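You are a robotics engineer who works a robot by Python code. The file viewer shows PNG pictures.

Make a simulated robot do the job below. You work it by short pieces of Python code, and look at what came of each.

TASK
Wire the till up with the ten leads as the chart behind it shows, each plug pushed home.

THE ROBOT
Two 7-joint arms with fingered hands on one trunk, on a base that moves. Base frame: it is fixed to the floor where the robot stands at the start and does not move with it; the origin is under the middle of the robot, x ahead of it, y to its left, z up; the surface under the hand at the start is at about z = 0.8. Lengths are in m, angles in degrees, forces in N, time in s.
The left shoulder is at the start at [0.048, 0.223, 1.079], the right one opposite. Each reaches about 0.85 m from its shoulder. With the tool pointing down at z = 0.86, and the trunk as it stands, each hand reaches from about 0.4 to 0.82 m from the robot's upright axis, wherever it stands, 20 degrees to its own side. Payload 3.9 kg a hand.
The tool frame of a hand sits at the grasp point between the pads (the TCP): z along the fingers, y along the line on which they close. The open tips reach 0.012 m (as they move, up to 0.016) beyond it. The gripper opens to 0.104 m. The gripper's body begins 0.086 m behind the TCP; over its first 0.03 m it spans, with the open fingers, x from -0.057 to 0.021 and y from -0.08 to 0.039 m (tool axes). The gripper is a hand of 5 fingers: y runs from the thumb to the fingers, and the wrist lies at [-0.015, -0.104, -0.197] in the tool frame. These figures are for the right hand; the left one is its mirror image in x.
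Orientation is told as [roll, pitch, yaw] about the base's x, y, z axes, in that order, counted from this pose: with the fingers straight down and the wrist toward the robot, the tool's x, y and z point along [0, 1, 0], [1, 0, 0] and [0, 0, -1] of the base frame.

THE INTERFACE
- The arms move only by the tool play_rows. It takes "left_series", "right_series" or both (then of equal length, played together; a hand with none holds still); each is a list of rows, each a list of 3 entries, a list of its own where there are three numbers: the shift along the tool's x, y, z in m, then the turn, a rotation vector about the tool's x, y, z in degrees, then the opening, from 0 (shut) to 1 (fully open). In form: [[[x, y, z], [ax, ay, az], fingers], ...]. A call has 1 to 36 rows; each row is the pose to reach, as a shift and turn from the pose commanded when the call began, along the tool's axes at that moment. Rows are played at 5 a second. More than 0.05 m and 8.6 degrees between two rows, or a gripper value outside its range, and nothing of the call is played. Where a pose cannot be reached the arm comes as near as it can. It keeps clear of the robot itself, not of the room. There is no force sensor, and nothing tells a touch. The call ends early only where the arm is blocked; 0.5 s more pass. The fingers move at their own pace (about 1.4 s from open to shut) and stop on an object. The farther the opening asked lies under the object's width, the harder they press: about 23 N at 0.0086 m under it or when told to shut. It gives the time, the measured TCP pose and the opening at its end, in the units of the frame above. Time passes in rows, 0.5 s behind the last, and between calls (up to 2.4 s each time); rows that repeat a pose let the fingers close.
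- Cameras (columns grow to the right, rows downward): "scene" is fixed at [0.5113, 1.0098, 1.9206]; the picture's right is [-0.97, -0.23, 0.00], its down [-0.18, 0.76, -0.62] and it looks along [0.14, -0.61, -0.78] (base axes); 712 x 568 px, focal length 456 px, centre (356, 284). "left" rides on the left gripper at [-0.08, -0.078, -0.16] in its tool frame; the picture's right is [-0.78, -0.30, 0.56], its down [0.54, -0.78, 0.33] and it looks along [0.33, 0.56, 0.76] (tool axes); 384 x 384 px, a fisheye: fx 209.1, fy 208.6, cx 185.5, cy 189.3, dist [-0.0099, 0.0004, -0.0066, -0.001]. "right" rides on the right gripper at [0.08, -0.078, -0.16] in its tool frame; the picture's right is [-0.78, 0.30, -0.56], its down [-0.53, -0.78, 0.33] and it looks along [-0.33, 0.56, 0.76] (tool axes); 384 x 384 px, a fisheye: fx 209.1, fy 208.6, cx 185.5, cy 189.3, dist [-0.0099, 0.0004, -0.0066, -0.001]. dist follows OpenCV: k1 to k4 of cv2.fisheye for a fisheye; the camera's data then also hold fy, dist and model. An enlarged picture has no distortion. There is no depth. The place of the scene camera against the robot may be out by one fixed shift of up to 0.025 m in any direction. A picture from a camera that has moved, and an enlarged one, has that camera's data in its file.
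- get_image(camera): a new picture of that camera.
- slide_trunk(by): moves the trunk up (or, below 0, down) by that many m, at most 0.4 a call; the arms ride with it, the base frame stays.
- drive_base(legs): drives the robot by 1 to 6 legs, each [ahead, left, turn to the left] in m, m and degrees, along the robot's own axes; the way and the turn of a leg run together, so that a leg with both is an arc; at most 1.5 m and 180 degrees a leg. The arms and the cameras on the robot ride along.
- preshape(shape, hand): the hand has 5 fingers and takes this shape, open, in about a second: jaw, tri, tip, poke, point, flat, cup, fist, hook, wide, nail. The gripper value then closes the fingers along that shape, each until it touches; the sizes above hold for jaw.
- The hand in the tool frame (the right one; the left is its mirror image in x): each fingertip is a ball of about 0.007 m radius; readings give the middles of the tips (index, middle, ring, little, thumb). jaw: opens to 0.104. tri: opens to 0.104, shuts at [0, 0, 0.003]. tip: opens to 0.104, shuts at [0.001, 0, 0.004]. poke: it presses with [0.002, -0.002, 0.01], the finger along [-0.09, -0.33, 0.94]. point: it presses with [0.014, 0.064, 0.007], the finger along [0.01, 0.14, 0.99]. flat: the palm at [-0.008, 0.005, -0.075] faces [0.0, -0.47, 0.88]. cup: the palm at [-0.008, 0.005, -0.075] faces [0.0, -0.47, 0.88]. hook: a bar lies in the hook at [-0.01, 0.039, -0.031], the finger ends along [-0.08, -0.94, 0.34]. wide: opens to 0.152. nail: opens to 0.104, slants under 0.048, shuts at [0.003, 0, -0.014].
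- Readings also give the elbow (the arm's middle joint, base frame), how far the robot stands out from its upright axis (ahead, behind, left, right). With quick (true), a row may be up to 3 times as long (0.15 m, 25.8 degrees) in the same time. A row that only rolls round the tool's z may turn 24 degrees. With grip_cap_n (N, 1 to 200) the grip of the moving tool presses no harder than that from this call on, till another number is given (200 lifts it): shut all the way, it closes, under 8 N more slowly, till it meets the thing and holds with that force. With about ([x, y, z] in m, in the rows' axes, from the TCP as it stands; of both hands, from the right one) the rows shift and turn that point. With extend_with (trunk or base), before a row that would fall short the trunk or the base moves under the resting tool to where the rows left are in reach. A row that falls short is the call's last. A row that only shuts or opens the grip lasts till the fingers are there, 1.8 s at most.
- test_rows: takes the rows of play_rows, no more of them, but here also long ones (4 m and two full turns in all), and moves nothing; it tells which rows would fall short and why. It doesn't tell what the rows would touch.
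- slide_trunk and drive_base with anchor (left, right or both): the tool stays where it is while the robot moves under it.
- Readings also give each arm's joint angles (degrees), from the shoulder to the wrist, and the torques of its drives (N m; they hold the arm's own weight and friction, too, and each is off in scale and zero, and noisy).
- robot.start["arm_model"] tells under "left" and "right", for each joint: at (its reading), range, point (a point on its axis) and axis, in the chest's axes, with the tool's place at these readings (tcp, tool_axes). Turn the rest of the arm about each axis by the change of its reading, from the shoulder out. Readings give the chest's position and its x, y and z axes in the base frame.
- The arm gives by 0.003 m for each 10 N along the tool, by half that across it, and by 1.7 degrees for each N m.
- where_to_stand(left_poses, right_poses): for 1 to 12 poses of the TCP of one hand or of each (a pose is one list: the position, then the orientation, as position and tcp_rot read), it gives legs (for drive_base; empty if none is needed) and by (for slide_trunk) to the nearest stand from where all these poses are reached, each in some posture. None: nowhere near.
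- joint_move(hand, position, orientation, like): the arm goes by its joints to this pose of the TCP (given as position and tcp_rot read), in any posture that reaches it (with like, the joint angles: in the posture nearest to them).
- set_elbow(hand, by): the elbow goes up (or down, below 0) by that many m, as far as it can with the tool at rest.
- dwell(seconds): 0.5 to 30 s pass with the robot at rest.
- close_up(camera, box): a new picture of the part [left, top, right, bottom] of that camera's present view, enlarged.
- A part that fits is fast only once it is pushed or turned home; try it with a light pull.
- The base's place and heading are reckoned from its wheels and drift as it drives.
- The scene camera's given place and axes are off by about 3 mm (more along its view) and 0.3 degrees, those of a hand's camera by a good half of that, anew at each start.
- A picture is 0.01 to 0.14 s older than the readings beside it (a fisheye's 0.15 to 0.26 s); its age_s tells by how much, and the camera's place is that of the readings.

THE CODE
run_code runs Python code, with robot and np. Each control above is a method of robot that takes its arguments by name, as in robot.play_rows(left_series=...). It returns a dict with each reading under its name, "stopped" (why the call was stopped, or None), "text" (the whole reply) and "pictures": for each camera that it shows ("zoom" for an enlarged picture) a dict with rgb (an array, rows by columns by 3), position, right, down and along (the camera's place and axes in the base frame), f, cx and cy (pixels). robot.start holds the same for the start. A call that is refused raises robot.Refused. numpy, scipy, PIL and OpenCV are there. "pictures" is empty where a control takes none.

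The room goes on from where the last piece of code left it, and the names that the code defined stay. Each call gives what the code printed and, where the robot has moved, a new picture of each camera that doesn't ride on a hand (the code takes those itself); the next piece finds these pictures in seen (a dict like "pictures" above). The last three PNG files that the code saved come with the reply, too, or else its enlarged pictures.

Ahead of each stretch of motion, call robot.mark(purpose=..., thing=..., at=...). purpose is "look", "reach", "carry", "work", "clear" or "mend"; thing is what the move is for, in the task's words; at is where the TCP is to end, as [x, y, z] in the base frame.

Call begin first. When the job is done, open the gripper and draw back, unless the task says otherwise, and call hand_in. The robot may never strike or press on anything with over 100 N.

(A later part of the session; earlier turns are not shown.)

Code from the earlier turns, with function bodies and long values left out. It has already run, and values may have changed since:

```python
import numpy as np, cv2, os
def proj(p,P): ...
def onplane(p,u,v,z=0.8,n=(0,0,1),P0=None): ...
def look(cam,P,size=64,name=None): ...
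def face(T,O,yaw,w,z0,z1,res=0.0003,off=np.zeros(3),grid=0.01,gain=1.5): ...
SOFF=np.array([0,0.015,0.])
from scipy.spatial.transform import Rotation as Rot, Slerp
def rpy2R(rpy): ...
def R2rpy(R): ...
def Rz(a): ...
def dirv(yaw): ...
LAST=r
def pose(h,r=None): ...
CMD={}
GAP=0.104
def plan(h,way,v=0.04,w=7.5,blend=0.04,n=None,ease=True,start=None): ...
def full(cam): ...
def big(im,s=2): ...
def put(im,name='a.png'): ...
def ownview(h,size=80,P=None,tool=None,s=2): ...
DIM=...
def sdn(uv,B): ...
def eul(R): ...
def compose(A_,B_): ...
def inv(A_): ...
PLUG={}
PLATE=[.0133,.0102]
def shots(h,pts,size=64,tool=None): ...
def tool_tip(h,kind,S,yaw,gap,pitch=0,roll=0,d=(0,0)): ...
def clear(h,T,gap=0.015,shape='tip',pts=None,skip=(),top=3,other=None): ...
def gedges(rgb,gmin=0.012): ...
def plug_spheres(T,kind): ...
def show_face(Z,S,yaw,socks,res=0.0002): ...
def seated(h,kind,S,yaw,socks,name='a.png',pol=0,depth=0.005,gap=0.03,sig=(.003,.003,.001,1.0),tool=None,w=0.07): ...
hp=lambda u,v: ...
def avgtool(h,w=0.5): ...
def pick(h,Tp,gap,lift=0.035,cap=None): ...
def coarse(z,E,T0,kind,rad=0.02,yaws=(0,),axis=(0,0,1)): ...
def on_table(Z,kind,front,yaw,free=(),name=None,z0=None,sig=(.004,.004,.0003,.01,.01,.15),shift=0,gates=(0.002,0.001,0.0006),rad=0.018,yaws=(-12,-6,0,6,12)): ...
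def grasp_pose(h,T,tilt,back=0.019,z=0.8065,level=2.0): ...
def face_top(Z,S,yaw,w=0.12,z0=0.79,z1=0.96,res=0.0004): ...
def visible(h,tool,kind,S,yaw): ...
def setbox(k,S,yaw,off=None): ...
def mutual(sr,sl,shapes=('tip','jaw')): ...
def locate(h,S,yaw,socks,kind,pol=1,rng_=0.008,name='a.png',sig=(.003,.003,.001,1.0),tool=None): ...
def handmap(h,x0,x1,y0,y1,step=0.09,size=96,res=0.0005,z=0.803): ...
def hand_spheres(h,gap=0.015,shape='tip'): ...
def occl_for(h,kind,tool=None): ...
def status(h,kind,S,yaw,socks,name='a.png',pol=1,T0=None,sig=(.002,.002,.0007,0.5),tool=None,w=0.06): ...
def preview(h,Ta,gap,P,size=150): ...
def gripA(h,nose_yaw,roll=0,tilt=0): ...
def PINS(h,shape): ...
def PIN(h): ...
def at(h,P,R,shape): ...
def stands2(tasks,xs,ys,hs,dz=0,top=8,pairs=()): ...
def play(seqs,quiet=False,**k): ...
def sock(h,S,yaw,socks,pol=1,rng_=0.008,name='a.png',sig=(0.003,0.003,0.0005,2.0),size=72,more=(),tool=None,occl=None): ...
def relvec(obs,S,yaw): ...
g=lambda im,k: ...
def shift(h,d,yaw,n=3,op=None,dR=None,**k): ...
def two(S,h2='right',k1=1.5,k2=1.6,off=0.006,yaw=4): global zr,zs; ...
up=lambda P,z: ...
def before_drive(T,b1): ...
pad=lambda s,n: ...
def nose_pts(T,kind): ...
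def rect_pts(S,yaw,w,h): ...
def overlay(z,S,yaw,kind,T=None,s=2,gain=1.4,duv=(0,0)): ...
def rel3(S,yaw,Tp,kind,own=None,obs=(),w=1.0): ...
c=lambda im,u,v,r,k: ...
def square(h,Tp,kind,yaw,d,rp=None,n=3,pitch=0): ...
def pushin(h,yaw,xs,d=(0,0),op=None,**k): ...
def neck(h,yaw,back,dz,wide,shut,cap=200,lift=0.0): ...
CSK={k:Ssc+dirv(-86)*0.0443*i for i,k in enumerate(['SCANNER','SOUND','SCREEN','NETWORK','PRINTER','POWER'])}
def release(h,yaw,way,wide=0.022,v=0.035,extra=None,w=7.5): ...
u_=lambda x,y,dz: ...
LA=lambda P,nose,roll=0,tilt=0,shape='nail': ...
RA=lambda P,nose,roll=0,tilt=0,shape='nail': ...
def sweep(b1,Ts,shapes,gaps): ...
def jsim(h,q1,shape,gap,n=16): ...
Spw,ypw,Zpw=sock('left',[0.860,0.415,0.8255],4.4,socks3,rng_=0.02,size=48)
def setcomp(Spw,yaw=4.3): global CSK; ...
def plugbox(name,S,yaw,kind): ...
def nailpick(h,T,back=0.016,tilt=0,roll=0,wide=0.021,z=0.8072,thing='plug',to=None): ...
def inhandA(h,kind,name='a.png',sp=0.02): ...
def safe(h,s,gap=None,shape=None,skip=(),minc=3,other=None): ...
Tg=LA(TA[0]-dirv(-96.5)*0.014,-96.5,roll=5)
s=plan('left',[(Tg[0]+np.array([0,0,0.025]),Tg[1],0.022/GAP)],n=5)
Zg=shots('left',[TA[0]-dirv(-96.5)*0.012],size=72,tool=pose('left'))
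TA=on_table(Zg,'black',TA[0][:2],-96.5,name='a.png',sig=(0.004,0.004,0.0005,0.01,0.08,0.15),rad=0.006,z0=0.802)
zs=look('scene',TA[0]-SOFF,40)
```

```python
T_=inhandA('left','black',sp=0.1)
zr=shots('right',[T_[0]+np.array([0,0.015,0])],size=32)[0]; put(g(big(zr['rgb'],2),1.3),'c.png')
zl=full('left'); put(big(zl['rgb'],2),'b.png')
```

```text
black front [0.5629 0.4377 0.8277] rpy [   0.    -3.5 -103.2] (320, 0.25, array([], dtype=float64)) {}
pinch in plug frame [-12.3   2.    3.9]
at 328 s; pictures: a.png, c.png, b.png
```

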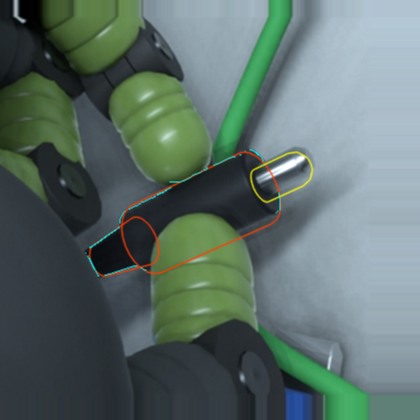

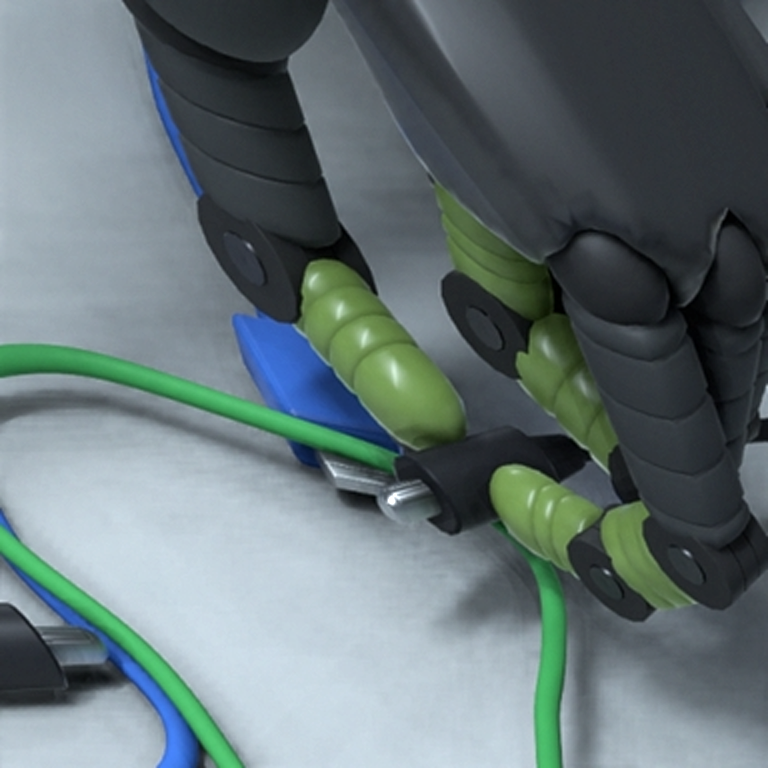

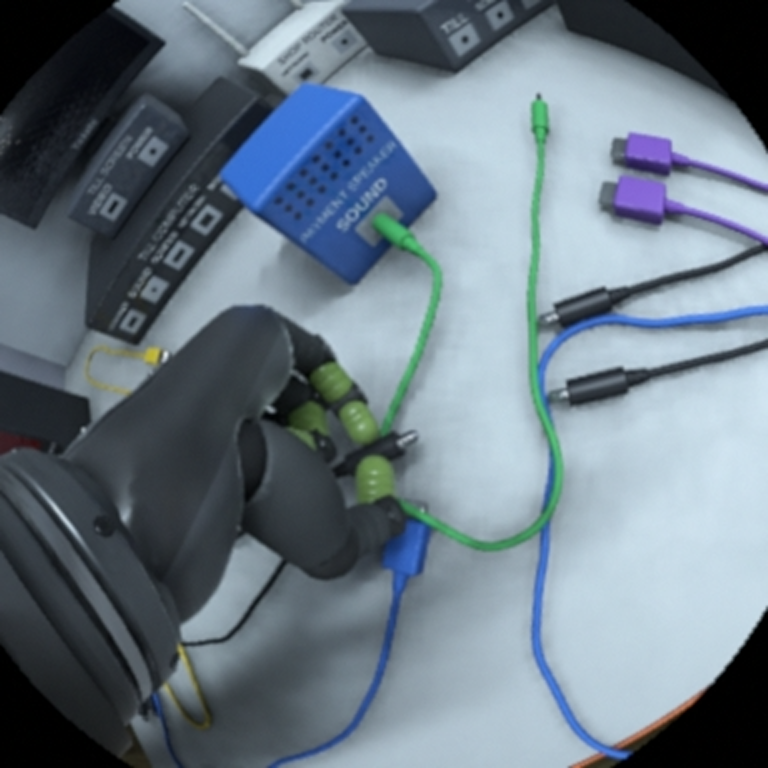

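```python
def level(h,pitch=0):
    """replace the held plug's pitch (in the present tool pose) by a given one, about the pinch"""
    T=compose(CMD[h],PLUG[h]); ft=np.array(LAST[h+'_fingertips']); pin=CMD[h][0]+CMD[h][1]@((ft[0]+ft[4])/2)
    R=Rot.from_euler('xyz',[0,pitch,eul(T[1])[2]],degrees=True).as_matrix(); c0=T[0]+T[1][:,0]*((pin-T[0])@T[1][:,0])
    PLUG[h]=compose(inv(CMD[h]),(c0+R[:,0]*np.linalg.norm(T[0]-c0),R))
level('left',0)
S=CSK['POWER']; yc=4.3
Tt=tool_tip('left','black',S,yc,0.012,roll=5); print(Tt[0],R2rpy(Tt[1]))
p,R=CMD['left']
s=plan('left',[(p+np.array([0.01,0.015,0.025]),R,0.0,0.02),(np.array([0.69,0.525,0.85]),rpy2R([0,2,50]),0.0,0.05),(np.array([0.795,0.505,0.835]),Tt[1],0.0,0.03),(Tt[0],Tt[1],0.0)],v=0.028,w=7)
ok=safe('left',s,gap=0.009)
print([round(float((compose(x[:2],PLUG['left'])[0]-S)@dirv(yc))*1000+9.5) for x in s])
```

```text
[0.82   0.4115 0.8156] [ -0.6432   0.0414 101.6717]
left 22 rows; clear (16.9, 'speaker', 'palm', 19) q [  94.   -7. -100.   41.   70. -108.  136.] OK
[-278, -266, -249, -234, -218, -203, -187, -171, -156, -141, -126, -111, -96, -82, -67, -53, -38, -25, -20, -16, -13, -12]
at 328 s; pictures: scene
```

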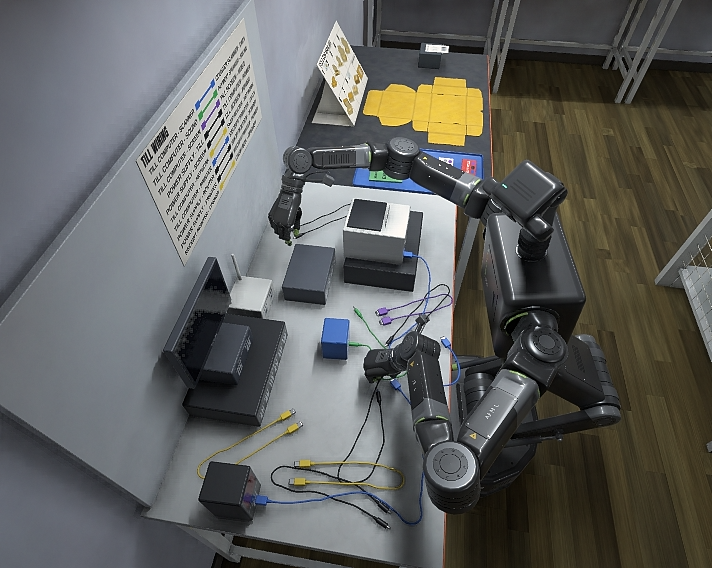

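```python
if ok: play({'left':s})
print(LAST['left_fingertips'][0],LAST['left_fingertips'][4])
```

```text
left [0.82   0.4118 0.8165] [-0.9, 0.0, 101.6] gap 0.0048 q [  96   -7 -103   42   73 -107  137] elb [0.57 0.47 1.06] err mm [-0.   0.3  0.9] deg 0.3
[-0.0032, 0.0091, -0.0135] [-0.0026, -0.0127, -0.0152]
at 334 s; pictures: scene
```

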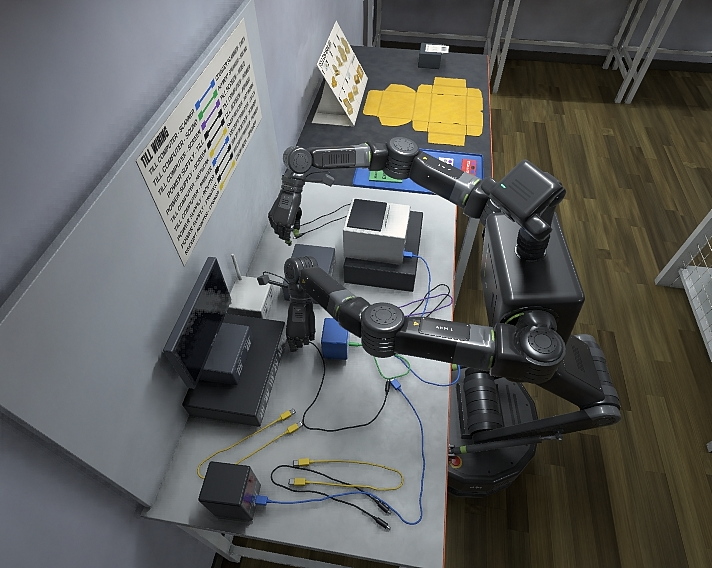

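```python
def views(h,S,yaw,kind,off=0.006,k1=1.8,k2=1.6,soff=None,size=24,name='a.png'):
    """scene and other-hand crops of the socket, 600 px each, side by side; returns pictures whose pixels are those of the crops"""
    h2='right' if h=='left' else 'left'; P=S-dirv(yaw)*off; out=[]; ims=[]
    for cam,k in (('scene',k1),(h2,k2)):
        z=look('scene',P-SOFF,24) if cam=='scene' else shots(h2,[P],size=size,tool=pose(h2))[0]
        if cam=='scene': z=dict(z); z['position']=np.array(z['position'])+SOFF
        sc=0.07/600*z['f']/np.linalg.norm(P-z['position']); uv=proj(z,P)
        M_=np.array([[sc,0,uv[0]-300*sc],[0,sc,uv[1]-300*sc]])
        im=cv2.warpAffine(z['rgb'],M_,(600,600),flags=cv2.INTER_CUBIC|cv2.WARP_INVERSE_MAP)
        z2=dict(z); z2.update(rgb=im,f=z['f']/sc,cx=(z['cx']-M_[0,2])/sc,cy=(z['cy']-M_[1,2])/sc); z2.pop('fy',None)
        im=(255*(np.clip(im/255.*k*0.6,0,1))**0.6).astype(np.uint8)
        for t in range(0,600,50):
            cv2.line(im,(t,0),(t,8 if t%100 else 14),(255,255,0),1); cv2.line(im,(0,t),(8 if t%100 else 14,t),(255,255,0),1)
        out.append(z2); ims.append(im)
    put(np.hstack(ims),name); return out
T_=inhandA('left','black',name='b.png',sp=0.1)
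VS=views('left',S,yc,'black')
```

```text
black front [0.8351 0.4092 0.8254] rpy [ 0.1 -2.8  1.9] (296, 0.23, array([], dtype=float64)) {}
pinch in plug frame [-11.7   1.6   5.1]
at 334 s; pictures: b.png, a.png
```

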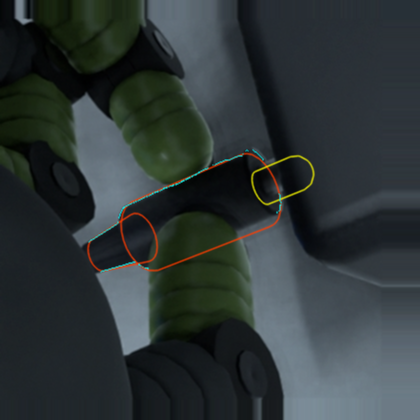

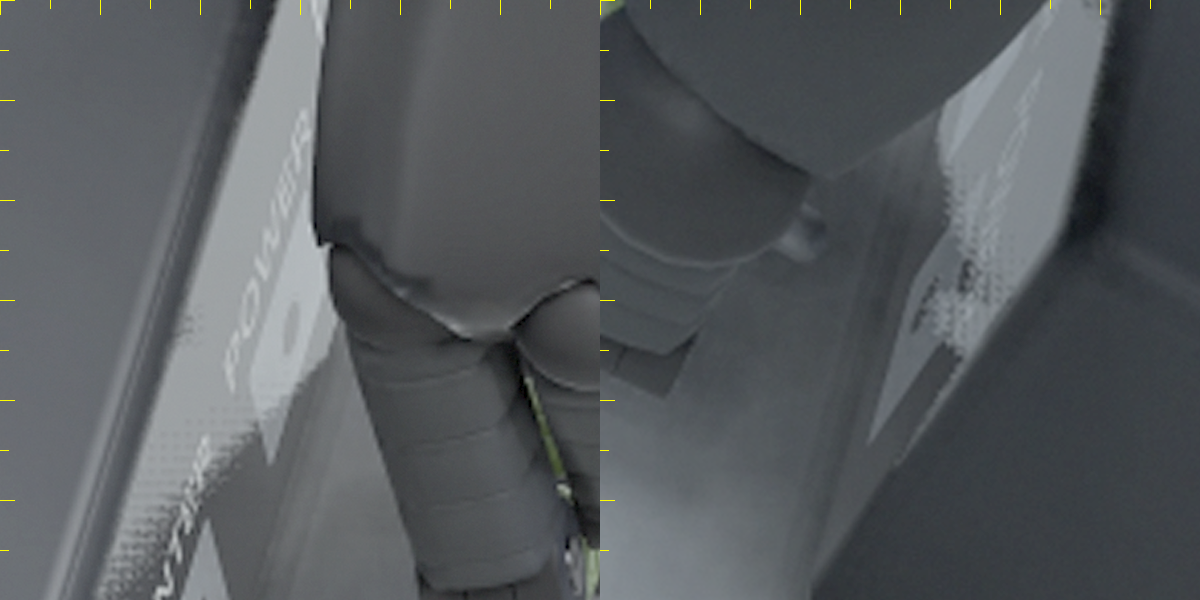

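```python
Tp=compose(CMD['left'],PLUG['left']); tip=Tp[0]+Tp[1][:,0]*DIM['black']['Ln']
print('model tip in socket frame',np.round(Rz(yc).T@(tip-S)*1000,1))
z=VS[1]
print('plate',np.round(proj(z,rect_pts(S,yc,*PLATE))),'hole',np.round(proj(z,S)),'tip',np.round(proj(z,tip)),'front',np.round(proj(z,Tp[0])))
for nm,v in (('in',dirv(yc)),('left',dirv(yc+90)),('up',np.array([0,0,1.]))): print(nm,np.round(proj(z,S+v*0.001)-proj(z,S),2),np.round(proj(VS[0],S+v*0.001)-proj(VS[0],S),2))
zo=shots('left',[S-dirv(yc)*0.012+np.array([0,-0.01,0.01])],size=90)[0]
im=(255*(big(zo['rgb'],2)/255.)**0.55).astype(np.uint8).copy()
for zz in (0.802,0.870):
    for a in (0,0.03):
        P_=S+dirv(yc-90)*0.0283+dirv(yc)*a; P_[2]=zz; u,v=proj(zo,P_)*2+0.5; cv2.circle(im,(int(u),int(v)),3,(255,0,0),1)
put(im,'b.png')
put(big(np.ascontiguousarray((255*(z['rgb'][150:480,130:400]/255.)**0.6).astype(np.uint8)),3),'a.png')
```

```text
model tip in socket frame [-12.7  -0.7   0. ]
plate [[415. 184.]
 [365. 359.]
 [286. 472.]
 [337. 300.]] hole [350. 329.] tip [241. 272.] front [158. 226.]
in [8.35 4.74] [-8.49 -1.15]
left [ 1.9 -6.5] [-2.2   7.37]
up [ 3.84 -5.64] [-1.09 -4.65]
at 334 s; pictures: b.png, a.png
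```

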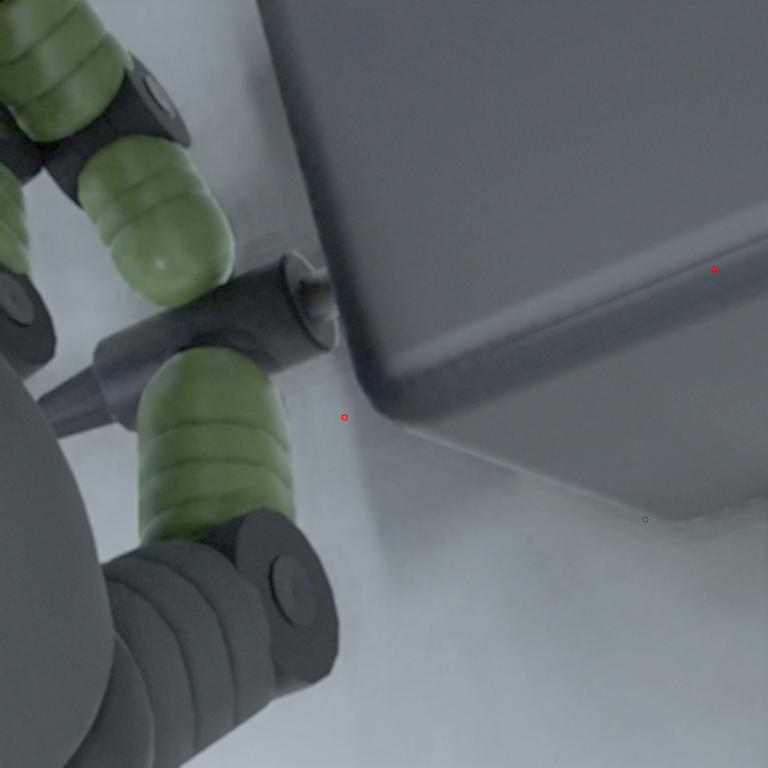

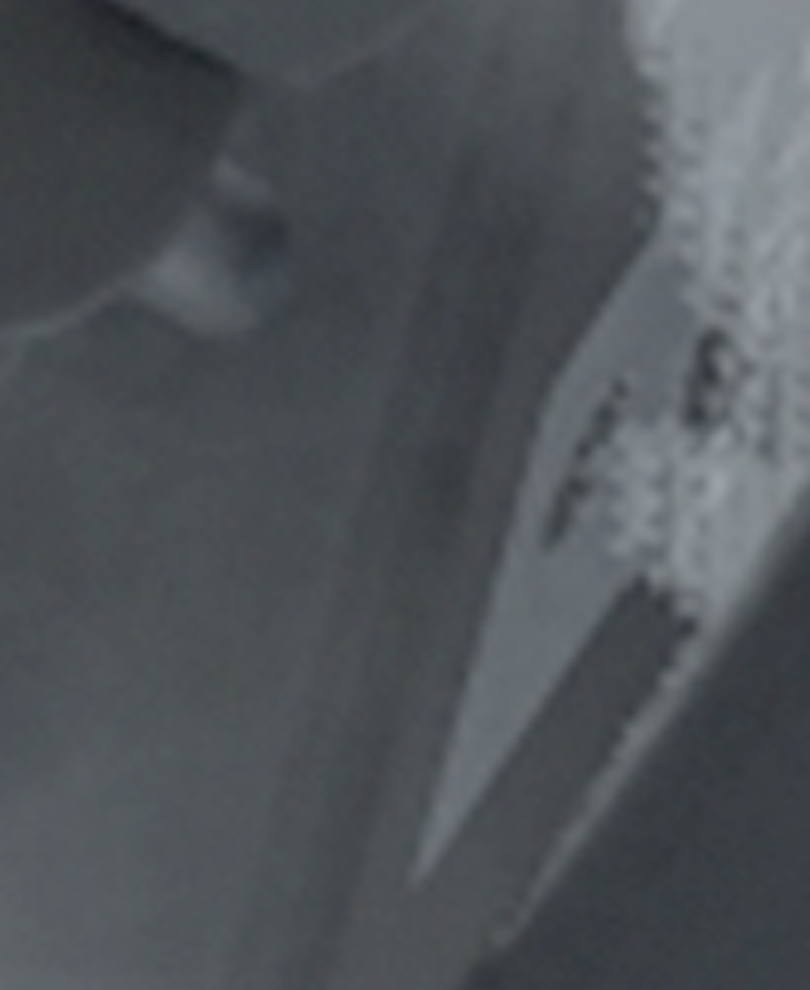

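```python
im=face(Zpw,(S+dirv(yc+90)*0.02)[:2],yc,0.06,0.795,0.88,res=0.0001,grid=0.01,gain=1.6); put(im,'a.png'); print(im.shape)
```

```text
(850, 600, 3)
at 334 s; pictures: a.png
```

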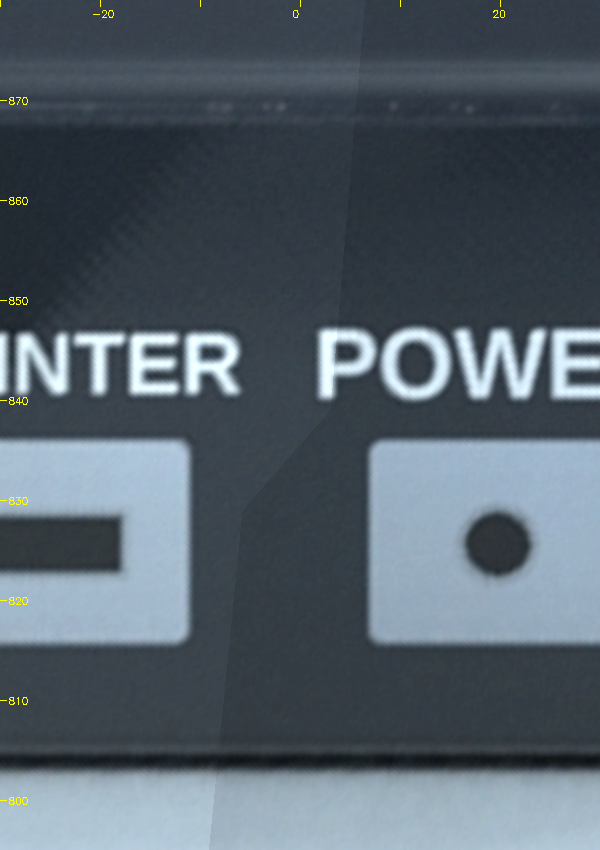

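```python
p,R=CMD['left']
for x in (0.012,0.016,0.019,0.022): print(x,clear('left',(p+dirv(yc)*x,R),0.009,'nail',top=2))
robot.mark(purpose='work',thing='black plug into the computer POWER socket',at=[float(x) for x in p+dirv(yc)*0.02])
pushin('left',yc,[0.003,0.007,0.010],d=(0.0003,-0.0003))
```

```text
0.012 [(9.9, 'comp', 'thumb'), (22.3, 'table', 'index')]
0.016 [(6.0, 'comp', 'index'), (22.3, 'table', 'index')]
0.019 [(3.0, 'comp', 'index'), (22.3, 'table', 'index')]
0.022 [(-0.0, 'comp', 'index'), (22.3, 'table', 'index')]
force [ 0.7 -0.1 -0.9] moved mm [10.  -1.6 -1.5] lag mm [-0.  -1.5 -0.3] tips [-0.0032, 0.0091, -0.0135] [-0.0026, -0.0127, -0.0152]
at 335 s; pictures: scene
```

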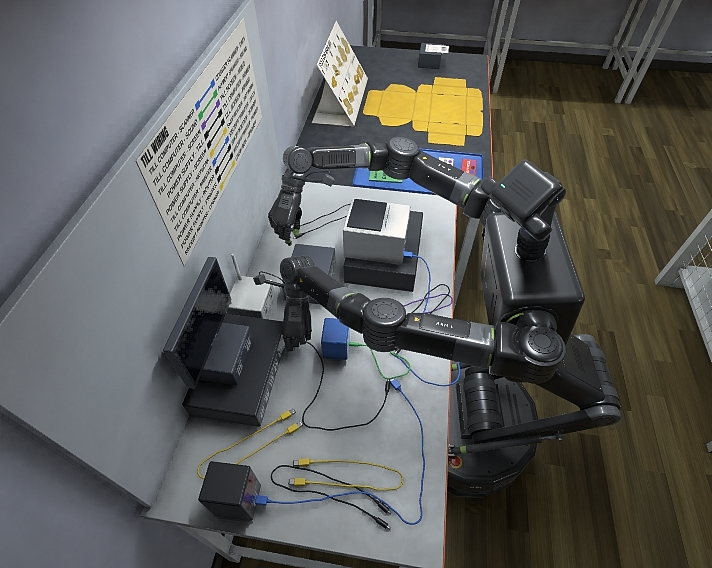

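```python
VS=views('left',S,yc,'black')
```

```text
at 335 s; pictures: a.png
```

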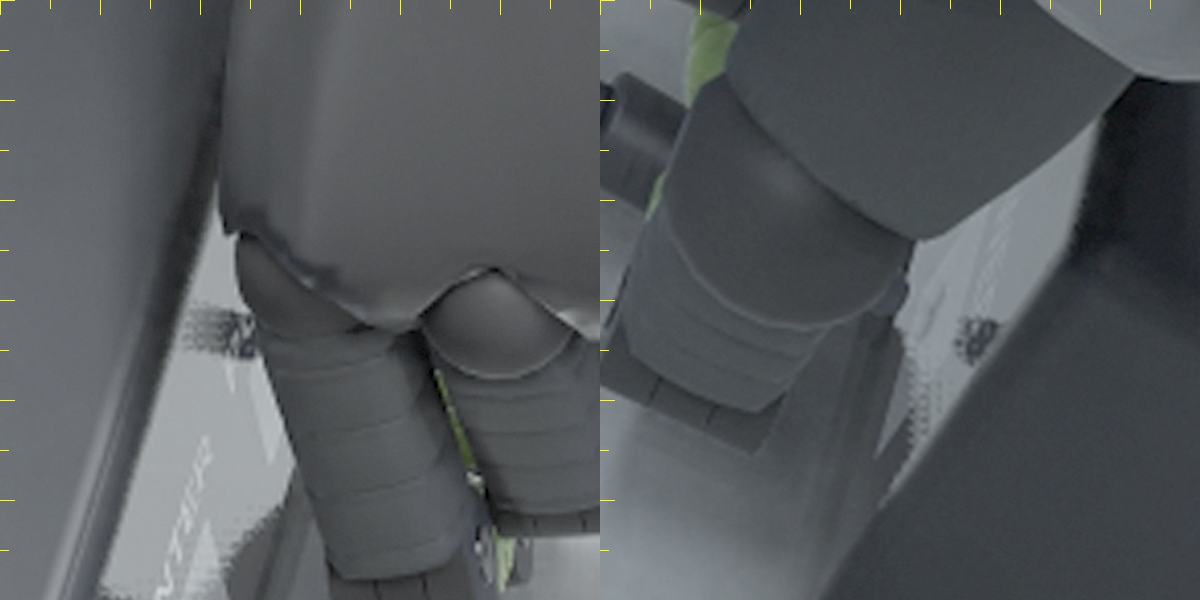

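```python
pushin('left',yc,[0.001,0.003,0.006,0.009,0.011],d=(0.0007,0.0005))
```

```text
force [ 3.5  2.2 -0.6] moved mm [10.9  0.9  0.6] lag mm [-0.1 -1.4 -0.2] tips [-0.0032, 0.0091, -0.0135] [-0.0018, -0.0127, -0.0152]
at 336 s; pictures: scene
```

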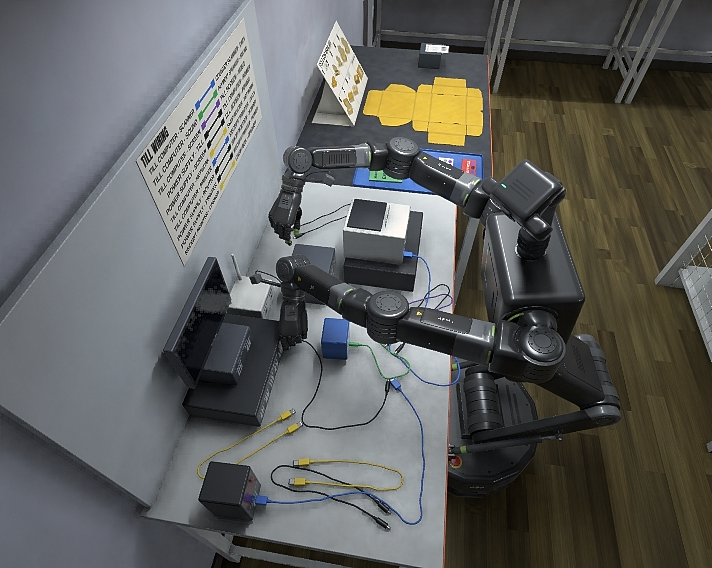

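```python
VS=views('left',S,yc,'black',off=0.02)
zo=ownview('left',size=70); put((255*(big(zo['rgb'],2)/255.)**0.55).astype(np.uint8),'b.png')
```

```text
at 336 s; pictures: a.png, b.png
```

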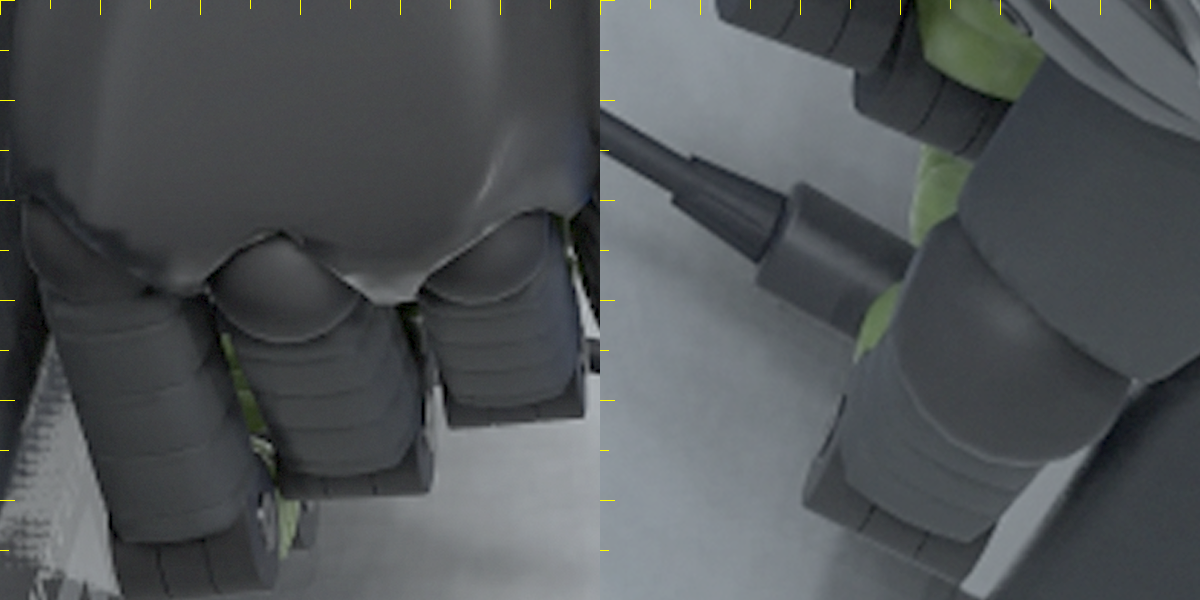

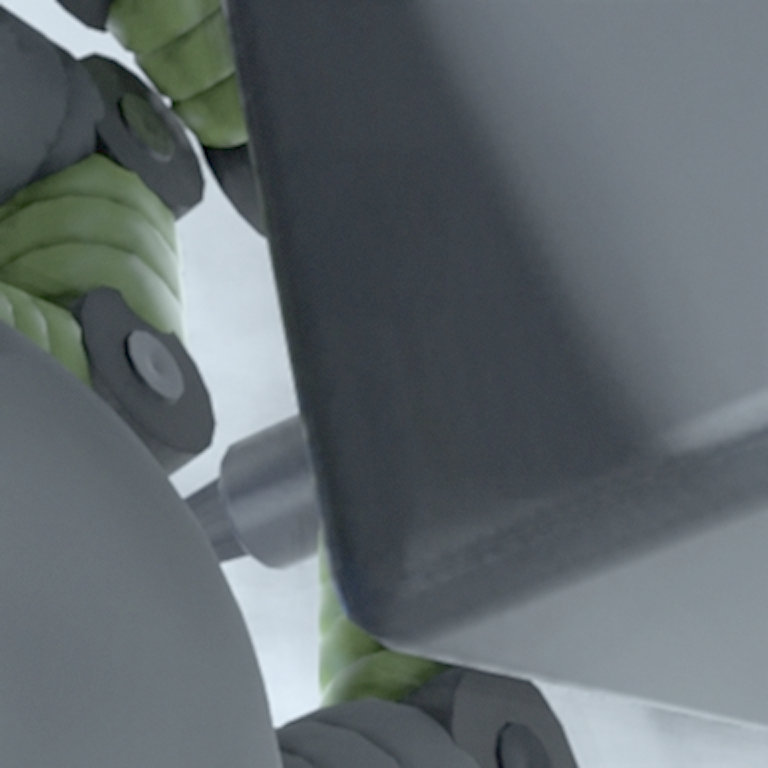

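```python
p,R=CMD['left']
play({'left':[(p,R,0.0),(p,R,0.0)]},grip_cap_n=1.0,quiet=True); print(LAST['left_finger_gap'],LAST['left_fingertips'][0],LAST['left_fingertips'][4])
pushin('left',yc,[-0.003,-0.007,-0.011],d=(0,-0.001))
```

```text
0.0053 [-0.0037, 0.0093, -0.0131] [-0.0021, -0.0131, -0.0145]
force [-3.2 -1.7  0.7] moved mm [-10.9   0.7   0. ] lag mm [ 0.2 -0.5  0.8] tips [-0.003, 0.0085, -0.0124] [-0.003, -0.0135, -0.0151]
at 338 s; pictures: scene
```

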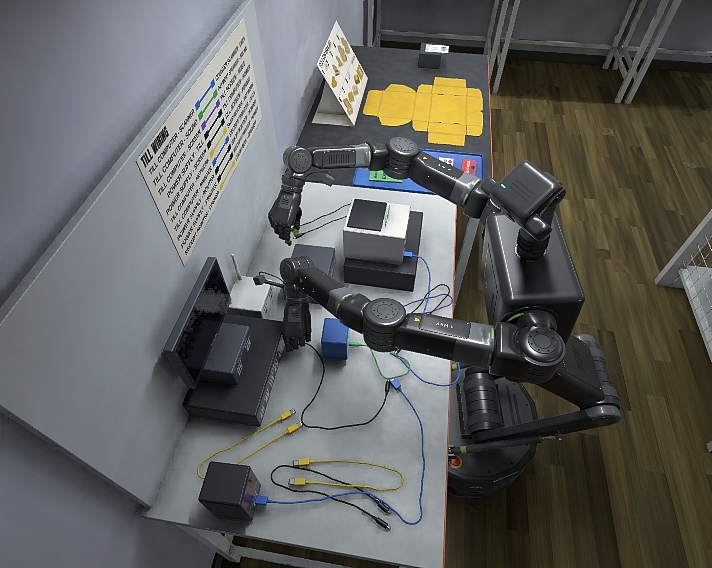

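```python
VS=views('left',S,yc,'black',off=0.02)
zo=ownview('left',size=70); put((255*(big(zo['rgb'],2)/255.)**0.55).astype(np.uint8),'b.png')
```

```text
at 338 s; pictures: a.png, b.png
```

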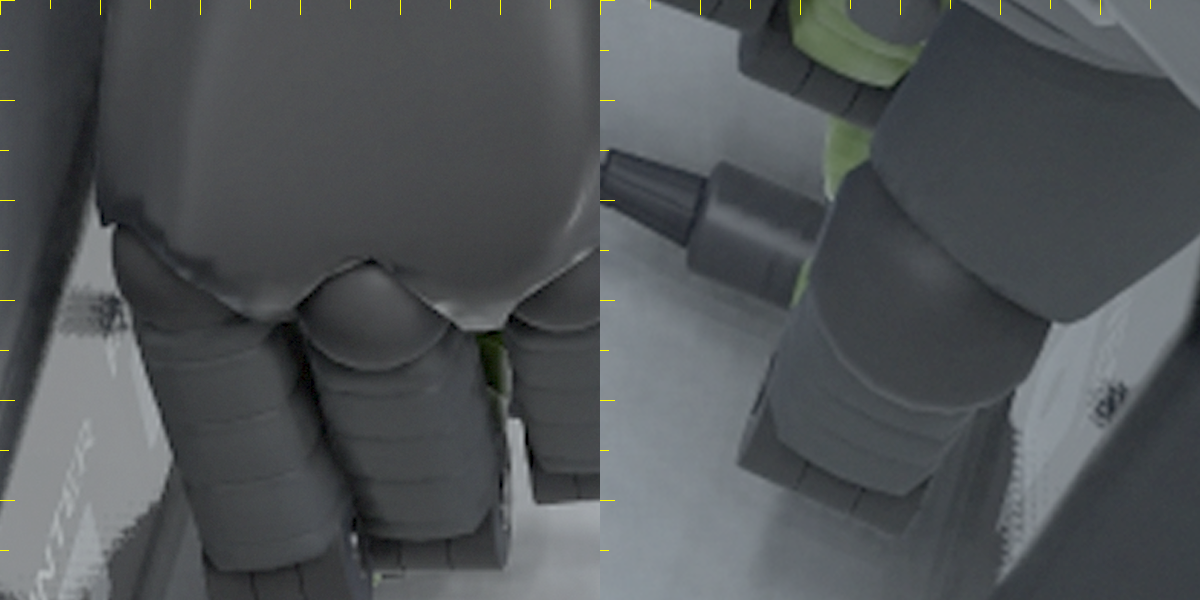

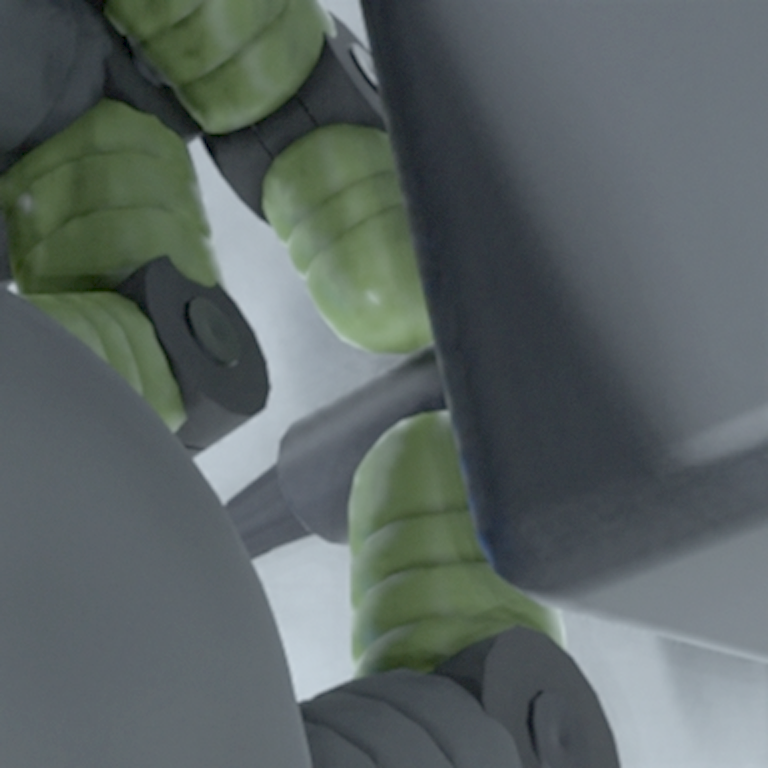

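```python
p,R=CMD['left']
Tp_=LA([0.79,0.485,0.812],-10)
s=plan('left',[(p+np.array([-0.012,0.005,-0.003]),R,0.0,0.008),(Tp_[0]+np.array([0,0,0.008]),Tp_[1],0.0,0.005),(Tp_[0],Tp_[1],0.0)],v=0.018)
robot.mark(purpose='mend',thing='black plug, gripped too shallow',at=[float(x) for x in Tp_[0]])
if safe('left',s,gap=0.009,skip=('table',)):
    play({'left':s},grip_cap_n=5); print(LAST['left_finger_gap'])
    play({'left':[(Tp_[0],Tp_[1],0.022/GAP),(Tp_[0]+np.array([-0.004,0,0.008]),Tp_[1],0.022/GAP),(Tp_[0]+np.array([-0.008,0.002,0.018]),Tp_[1],0.022/GAP)]},grip_cap_n=200)
```

```text
left 8 rows; clear (9.4, 'speaker', 'wrist', 7) q [  98.   15. -106.   76.   66.  -98.  131.] OK
left [0.7874 0.487  0.7979] [-0.1, 0.0, 80.0] gap 0.0051 q [  97   15 -104   76   65 -100  130] elb [0.54 0.6  1.07] err mm [0.2 0.5 0.6] deg 0.1
0.0051
left [0.7793 0.4876 0.8161] [-0.1, 0.0, 80.1] gap 0.0224 q [  99   17 -105   79   66 -101  131] elb [0.54 0.6  1.08] err mm [ 0.1 -0.9  0.8] deg 0.1
at 343 s; pictures: scene
```

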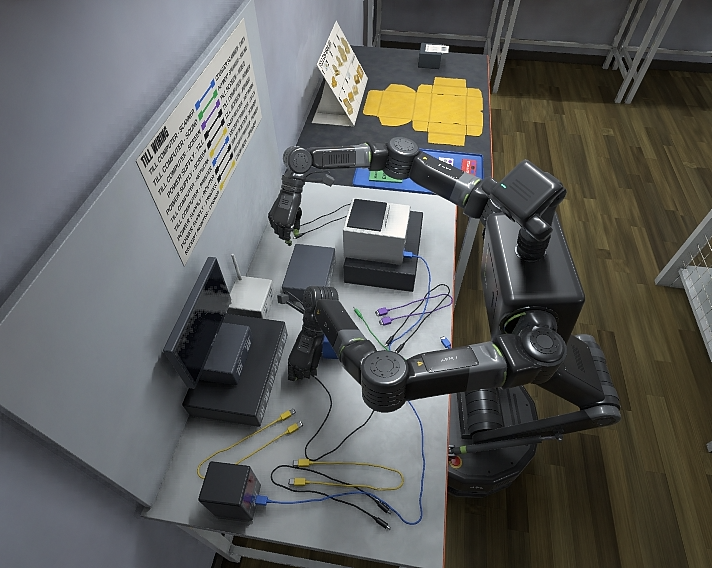

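```python
zl=shots('left',[np.array([0.785,0.485,0.808])],size=110,tool=pose('left'))[0]; put((255*(big(zl['rgb'],2)/255.)**0.7).astype(np.uint8),'a.png')
zs=look('scene',np.array([0.70,0.52,0.81])-SOFF,130); put(g(zs['rgb'],1.3),'b.png')
```

```text
at 343 s; pictures: a.png, b.png
```

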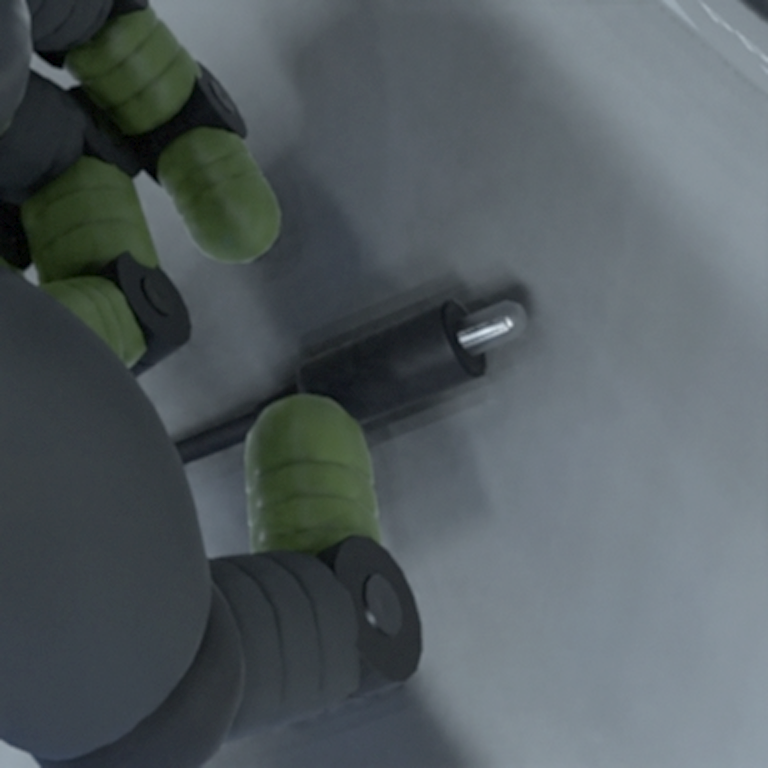

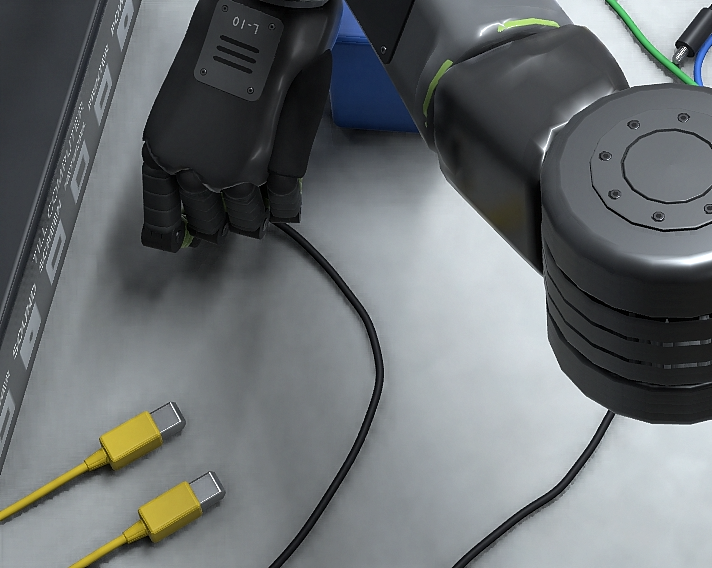

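```python
def bright(z,gam=0.6):
    z=dict(z); a=z['rgb'].astype(np.float32); z['rgb']=np.clip(a*170/max(np.percentile(a,70),20),0,255).astype(np.uint8); return z
Pf_=onplane(zl,463/2,338/2,0.8085); Pr_=onplane(zl,310/2,402/2,0.8085); yw=np.degrees(np.arctan2(*(Pf_-Pr_)[[1,0]])); print(Pf_,Pr_,yw)
Zg=[bright(z) for z in shots('left',[(Pf_+Pr_)/2],size=64,tool=pose('left'))]
TA=on_table(Zg,'black',Pf_[:2],yw,name='a.png',rad=0.005,z0=0.802)
yw=eul(TA[1])[2]; print(clear('left',LA(TA[0]-dirv(yw)*0.02,yw),0.022,'nail'))
```

```text
[0.7982 0.4771 0.8085] [0.7722 0.4852 0.8085] -17.407646907119233
black front [0.7989 0.4777 0.8083] rpy [ -0.1  -0.1 -18.1] (319, 0.22, array([], dtype=float64)) {}
[(-0.4, 'speaker', 'wrist'), (0.3, 'table', 'index'), (40.8, 'comp', 'index')]
at 343 s; pictures: a.png
```

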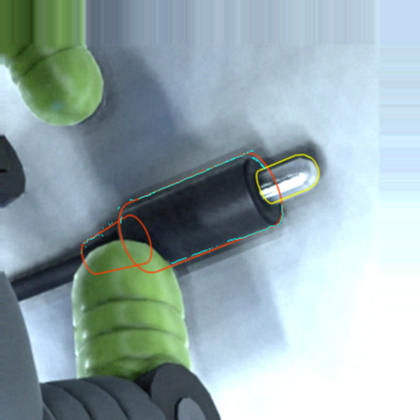

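```python
Tg=LA(TA[0]-dirv(yw)*0.019,yw,roll=3); print(clear('left',Tg,0.022,'nail'))
robot.mark(purpose='reach',thing='black lead plug for the computer',at=[float(x) for x in Tg[0]])
play({'left':plan('left',[(Tg[0]+np.array([0,0,0.014]),Tg[1],0.022/GAP)],n=2)})
nailpick('left',TA,back=0.019,roll=3,wide=0.022,z=0.8068,thing='black lead plug to the computer POWER socket',to=S-dirv(4)*0.02)
```

```text
[(-0.7, 'table', 'index'), (3.9, 'speaker', 'wrist'), (38.6, 'comp', 'index')]
left [0.7785 0.4855 0.8073] [-0.1, 2.8, 71.8] gap 0.0224 q [  99   20 -104   83   65  -96  125] elb [0.53 0.62 1.08] err mm [ 0.5  0.8 -0.2] deg 0.2
down: force [-0.5 -0.5 -4. ] tips z [0.807  0.8088] lag [ 1.4 -1.4  1.2]
gap 0.0077 0.0066 [-0.004, 0.009, -0.0144] [-0.0031, -0.0123, -0.0149]
at 348 s; pictures: scene
```

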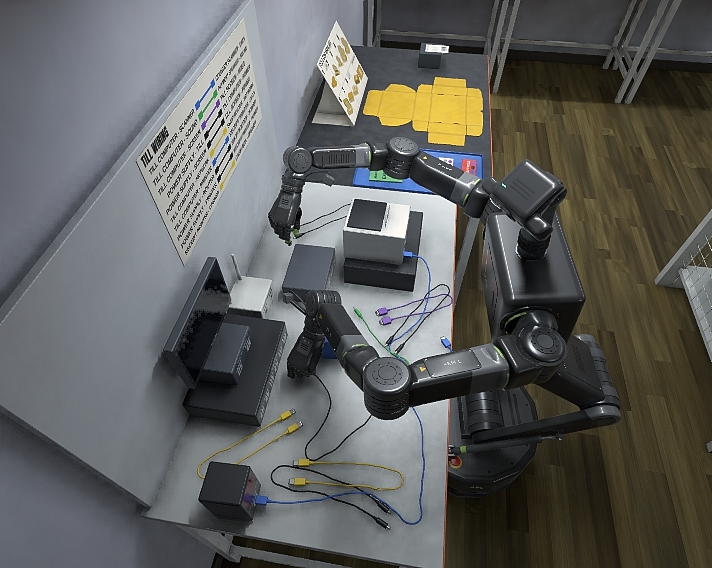

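```python
_ownview0=ownview
def ownview(h,size=80,P=None,tool=None,s=2): return bright(_ownview0(h,size=size,P=P,tool=tool))
T_=inhandA('left','black',sp=0.05)
zr=shots('right',[T_[0]-dirv(yw)*0.015],size=24,tool=pose('right'))[0]; put(big(bright(zr)['rgb'],2),'c.png')
```

```text
black front [0.7942 0.4768 0.8285] rpy [  0.1  -2.  -20.3] (245, 0.15, array([], dtype=float64)) {}
pinch in plug frame [-14.4   1.1   0.8]
at 348 s; pictures: a.png, c.png
```

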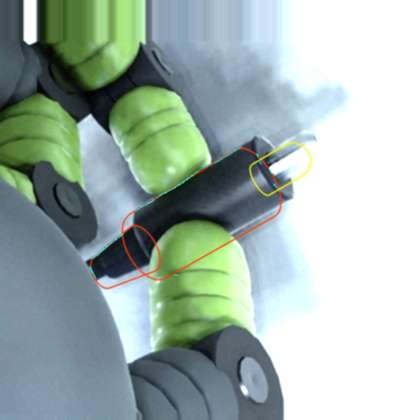

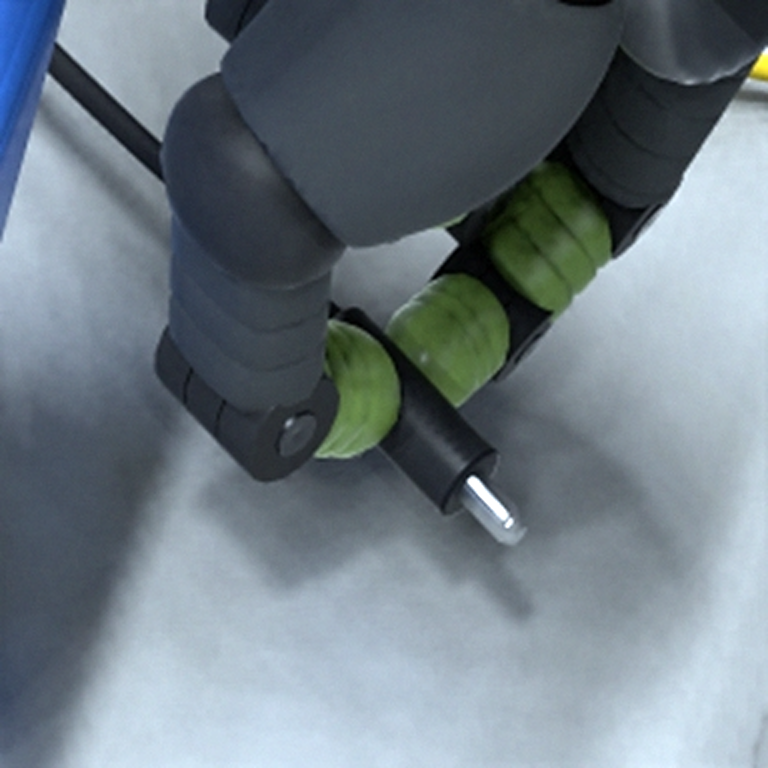

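```python
PLUG['left']=(PLUG['left'][0]+PLUG['left'][1][:,0]*0.0022,PLUG['left'][1]); level('left',0)
Tt=tool_tip('left','black',S,yc,0.007,roll=3); print(Tt[0],R2rpy(Tt[1]))
p,R=CMD['left']
s=plan('left',[(np.array([0.805,0.465,0.817]),rpy2R([0,1,88]),0.0,0.02),(Tt[0],Tt[1],0.0)],v=0.02,w=6)
if safe('left',s,gap=0.009): play({'left':s},grip_cap_n=200)
print(LAST['left_fingertips'][0],LAST['left_fingertips'][4])
```

```text
[0.8204 0.4109 0.812 ] [-0.1151  0.0022 96.497 ]
left 8 rows; clear (16.8, 'comp', 'index', 7) q [  95.   -6. -103.   45.   71. -106.  134.] OK
left [0.8219 0.4096 0.8122] [-0.1, 0.0, 96.5] gap 0.0053 q [  94   -6  -99   44   67 -107  133] elb [0.57 0.48 1.06] err mm [ 1.5 -1.3  0.2] deg 0.0
[-0.0036, 0.0085, -0.0132] [-0.0027, -0.0113, -0.0158]
at 350 s; pictures: scene
```

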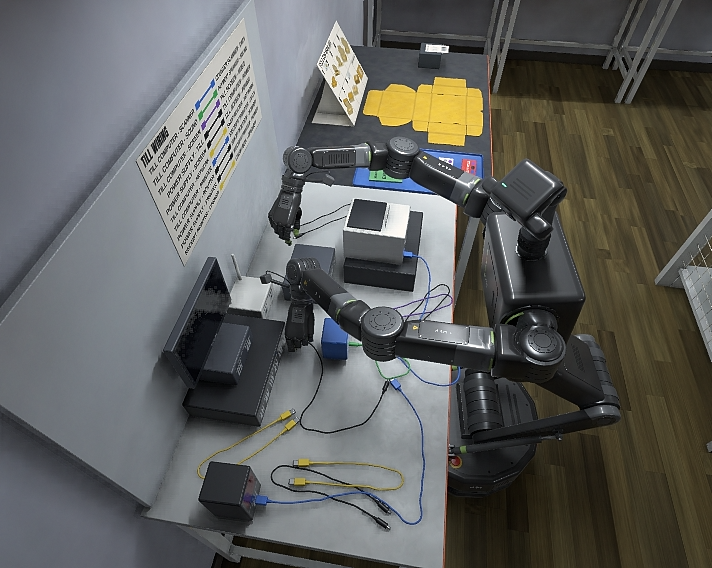

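```python
VS=views('left',S,yc,'black')
T_=inhandA('left','black',name='b.png',sp=0.05)
```

```text
black front [0.8381 0.4096 0.8258] rpy [ 0.  -0.5  2.6] (160, 0.21, array([], dtype=float64)) {}
pinch in plug frame [-14.4   1.    0.9]
at 350 s; pictures: a.png, b.png
```

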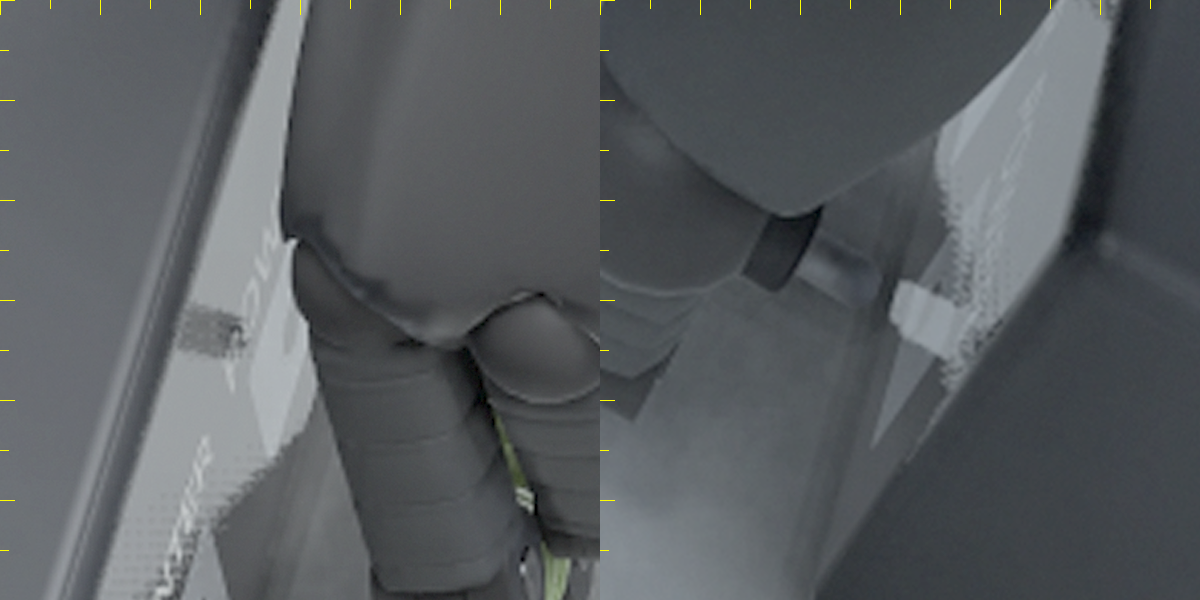

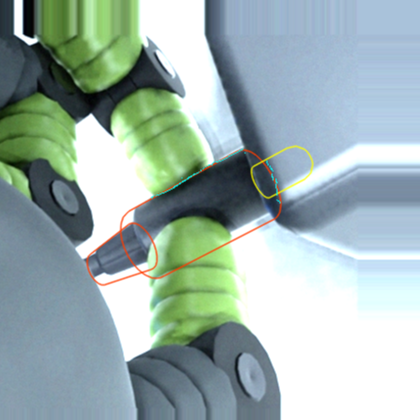

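```python
robot.mark(purpose='work',thing='black plug into the computer POWER socket',at=[float(x) for x in CMD['left'][0]+dirv(yc)*0.016])
pushin('left',yc,[0.002,0.004],d=(0.0024,0.0003))
```

```text
force [ 0.   0.1 -0.7] moved mm [ 3.1  2.8 -0.7] lag mm [ 0.5 -1.1 -0.8] tips [-0.0036, 0.0085, -0.0132] [-0.0027, -0.0113, -0.0158]
at 351 s; pictures: scene
```

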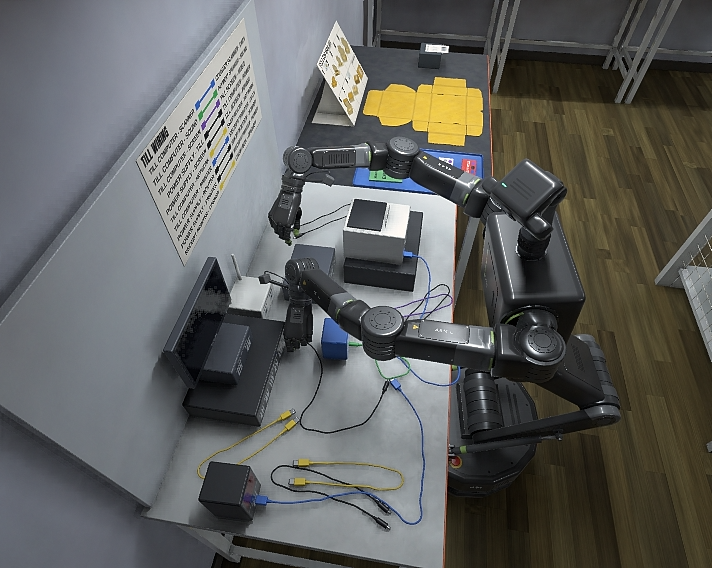

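```python
VS=views('left',S,yc,'black')
```

```text
at 351 s; pictures: a.png
```

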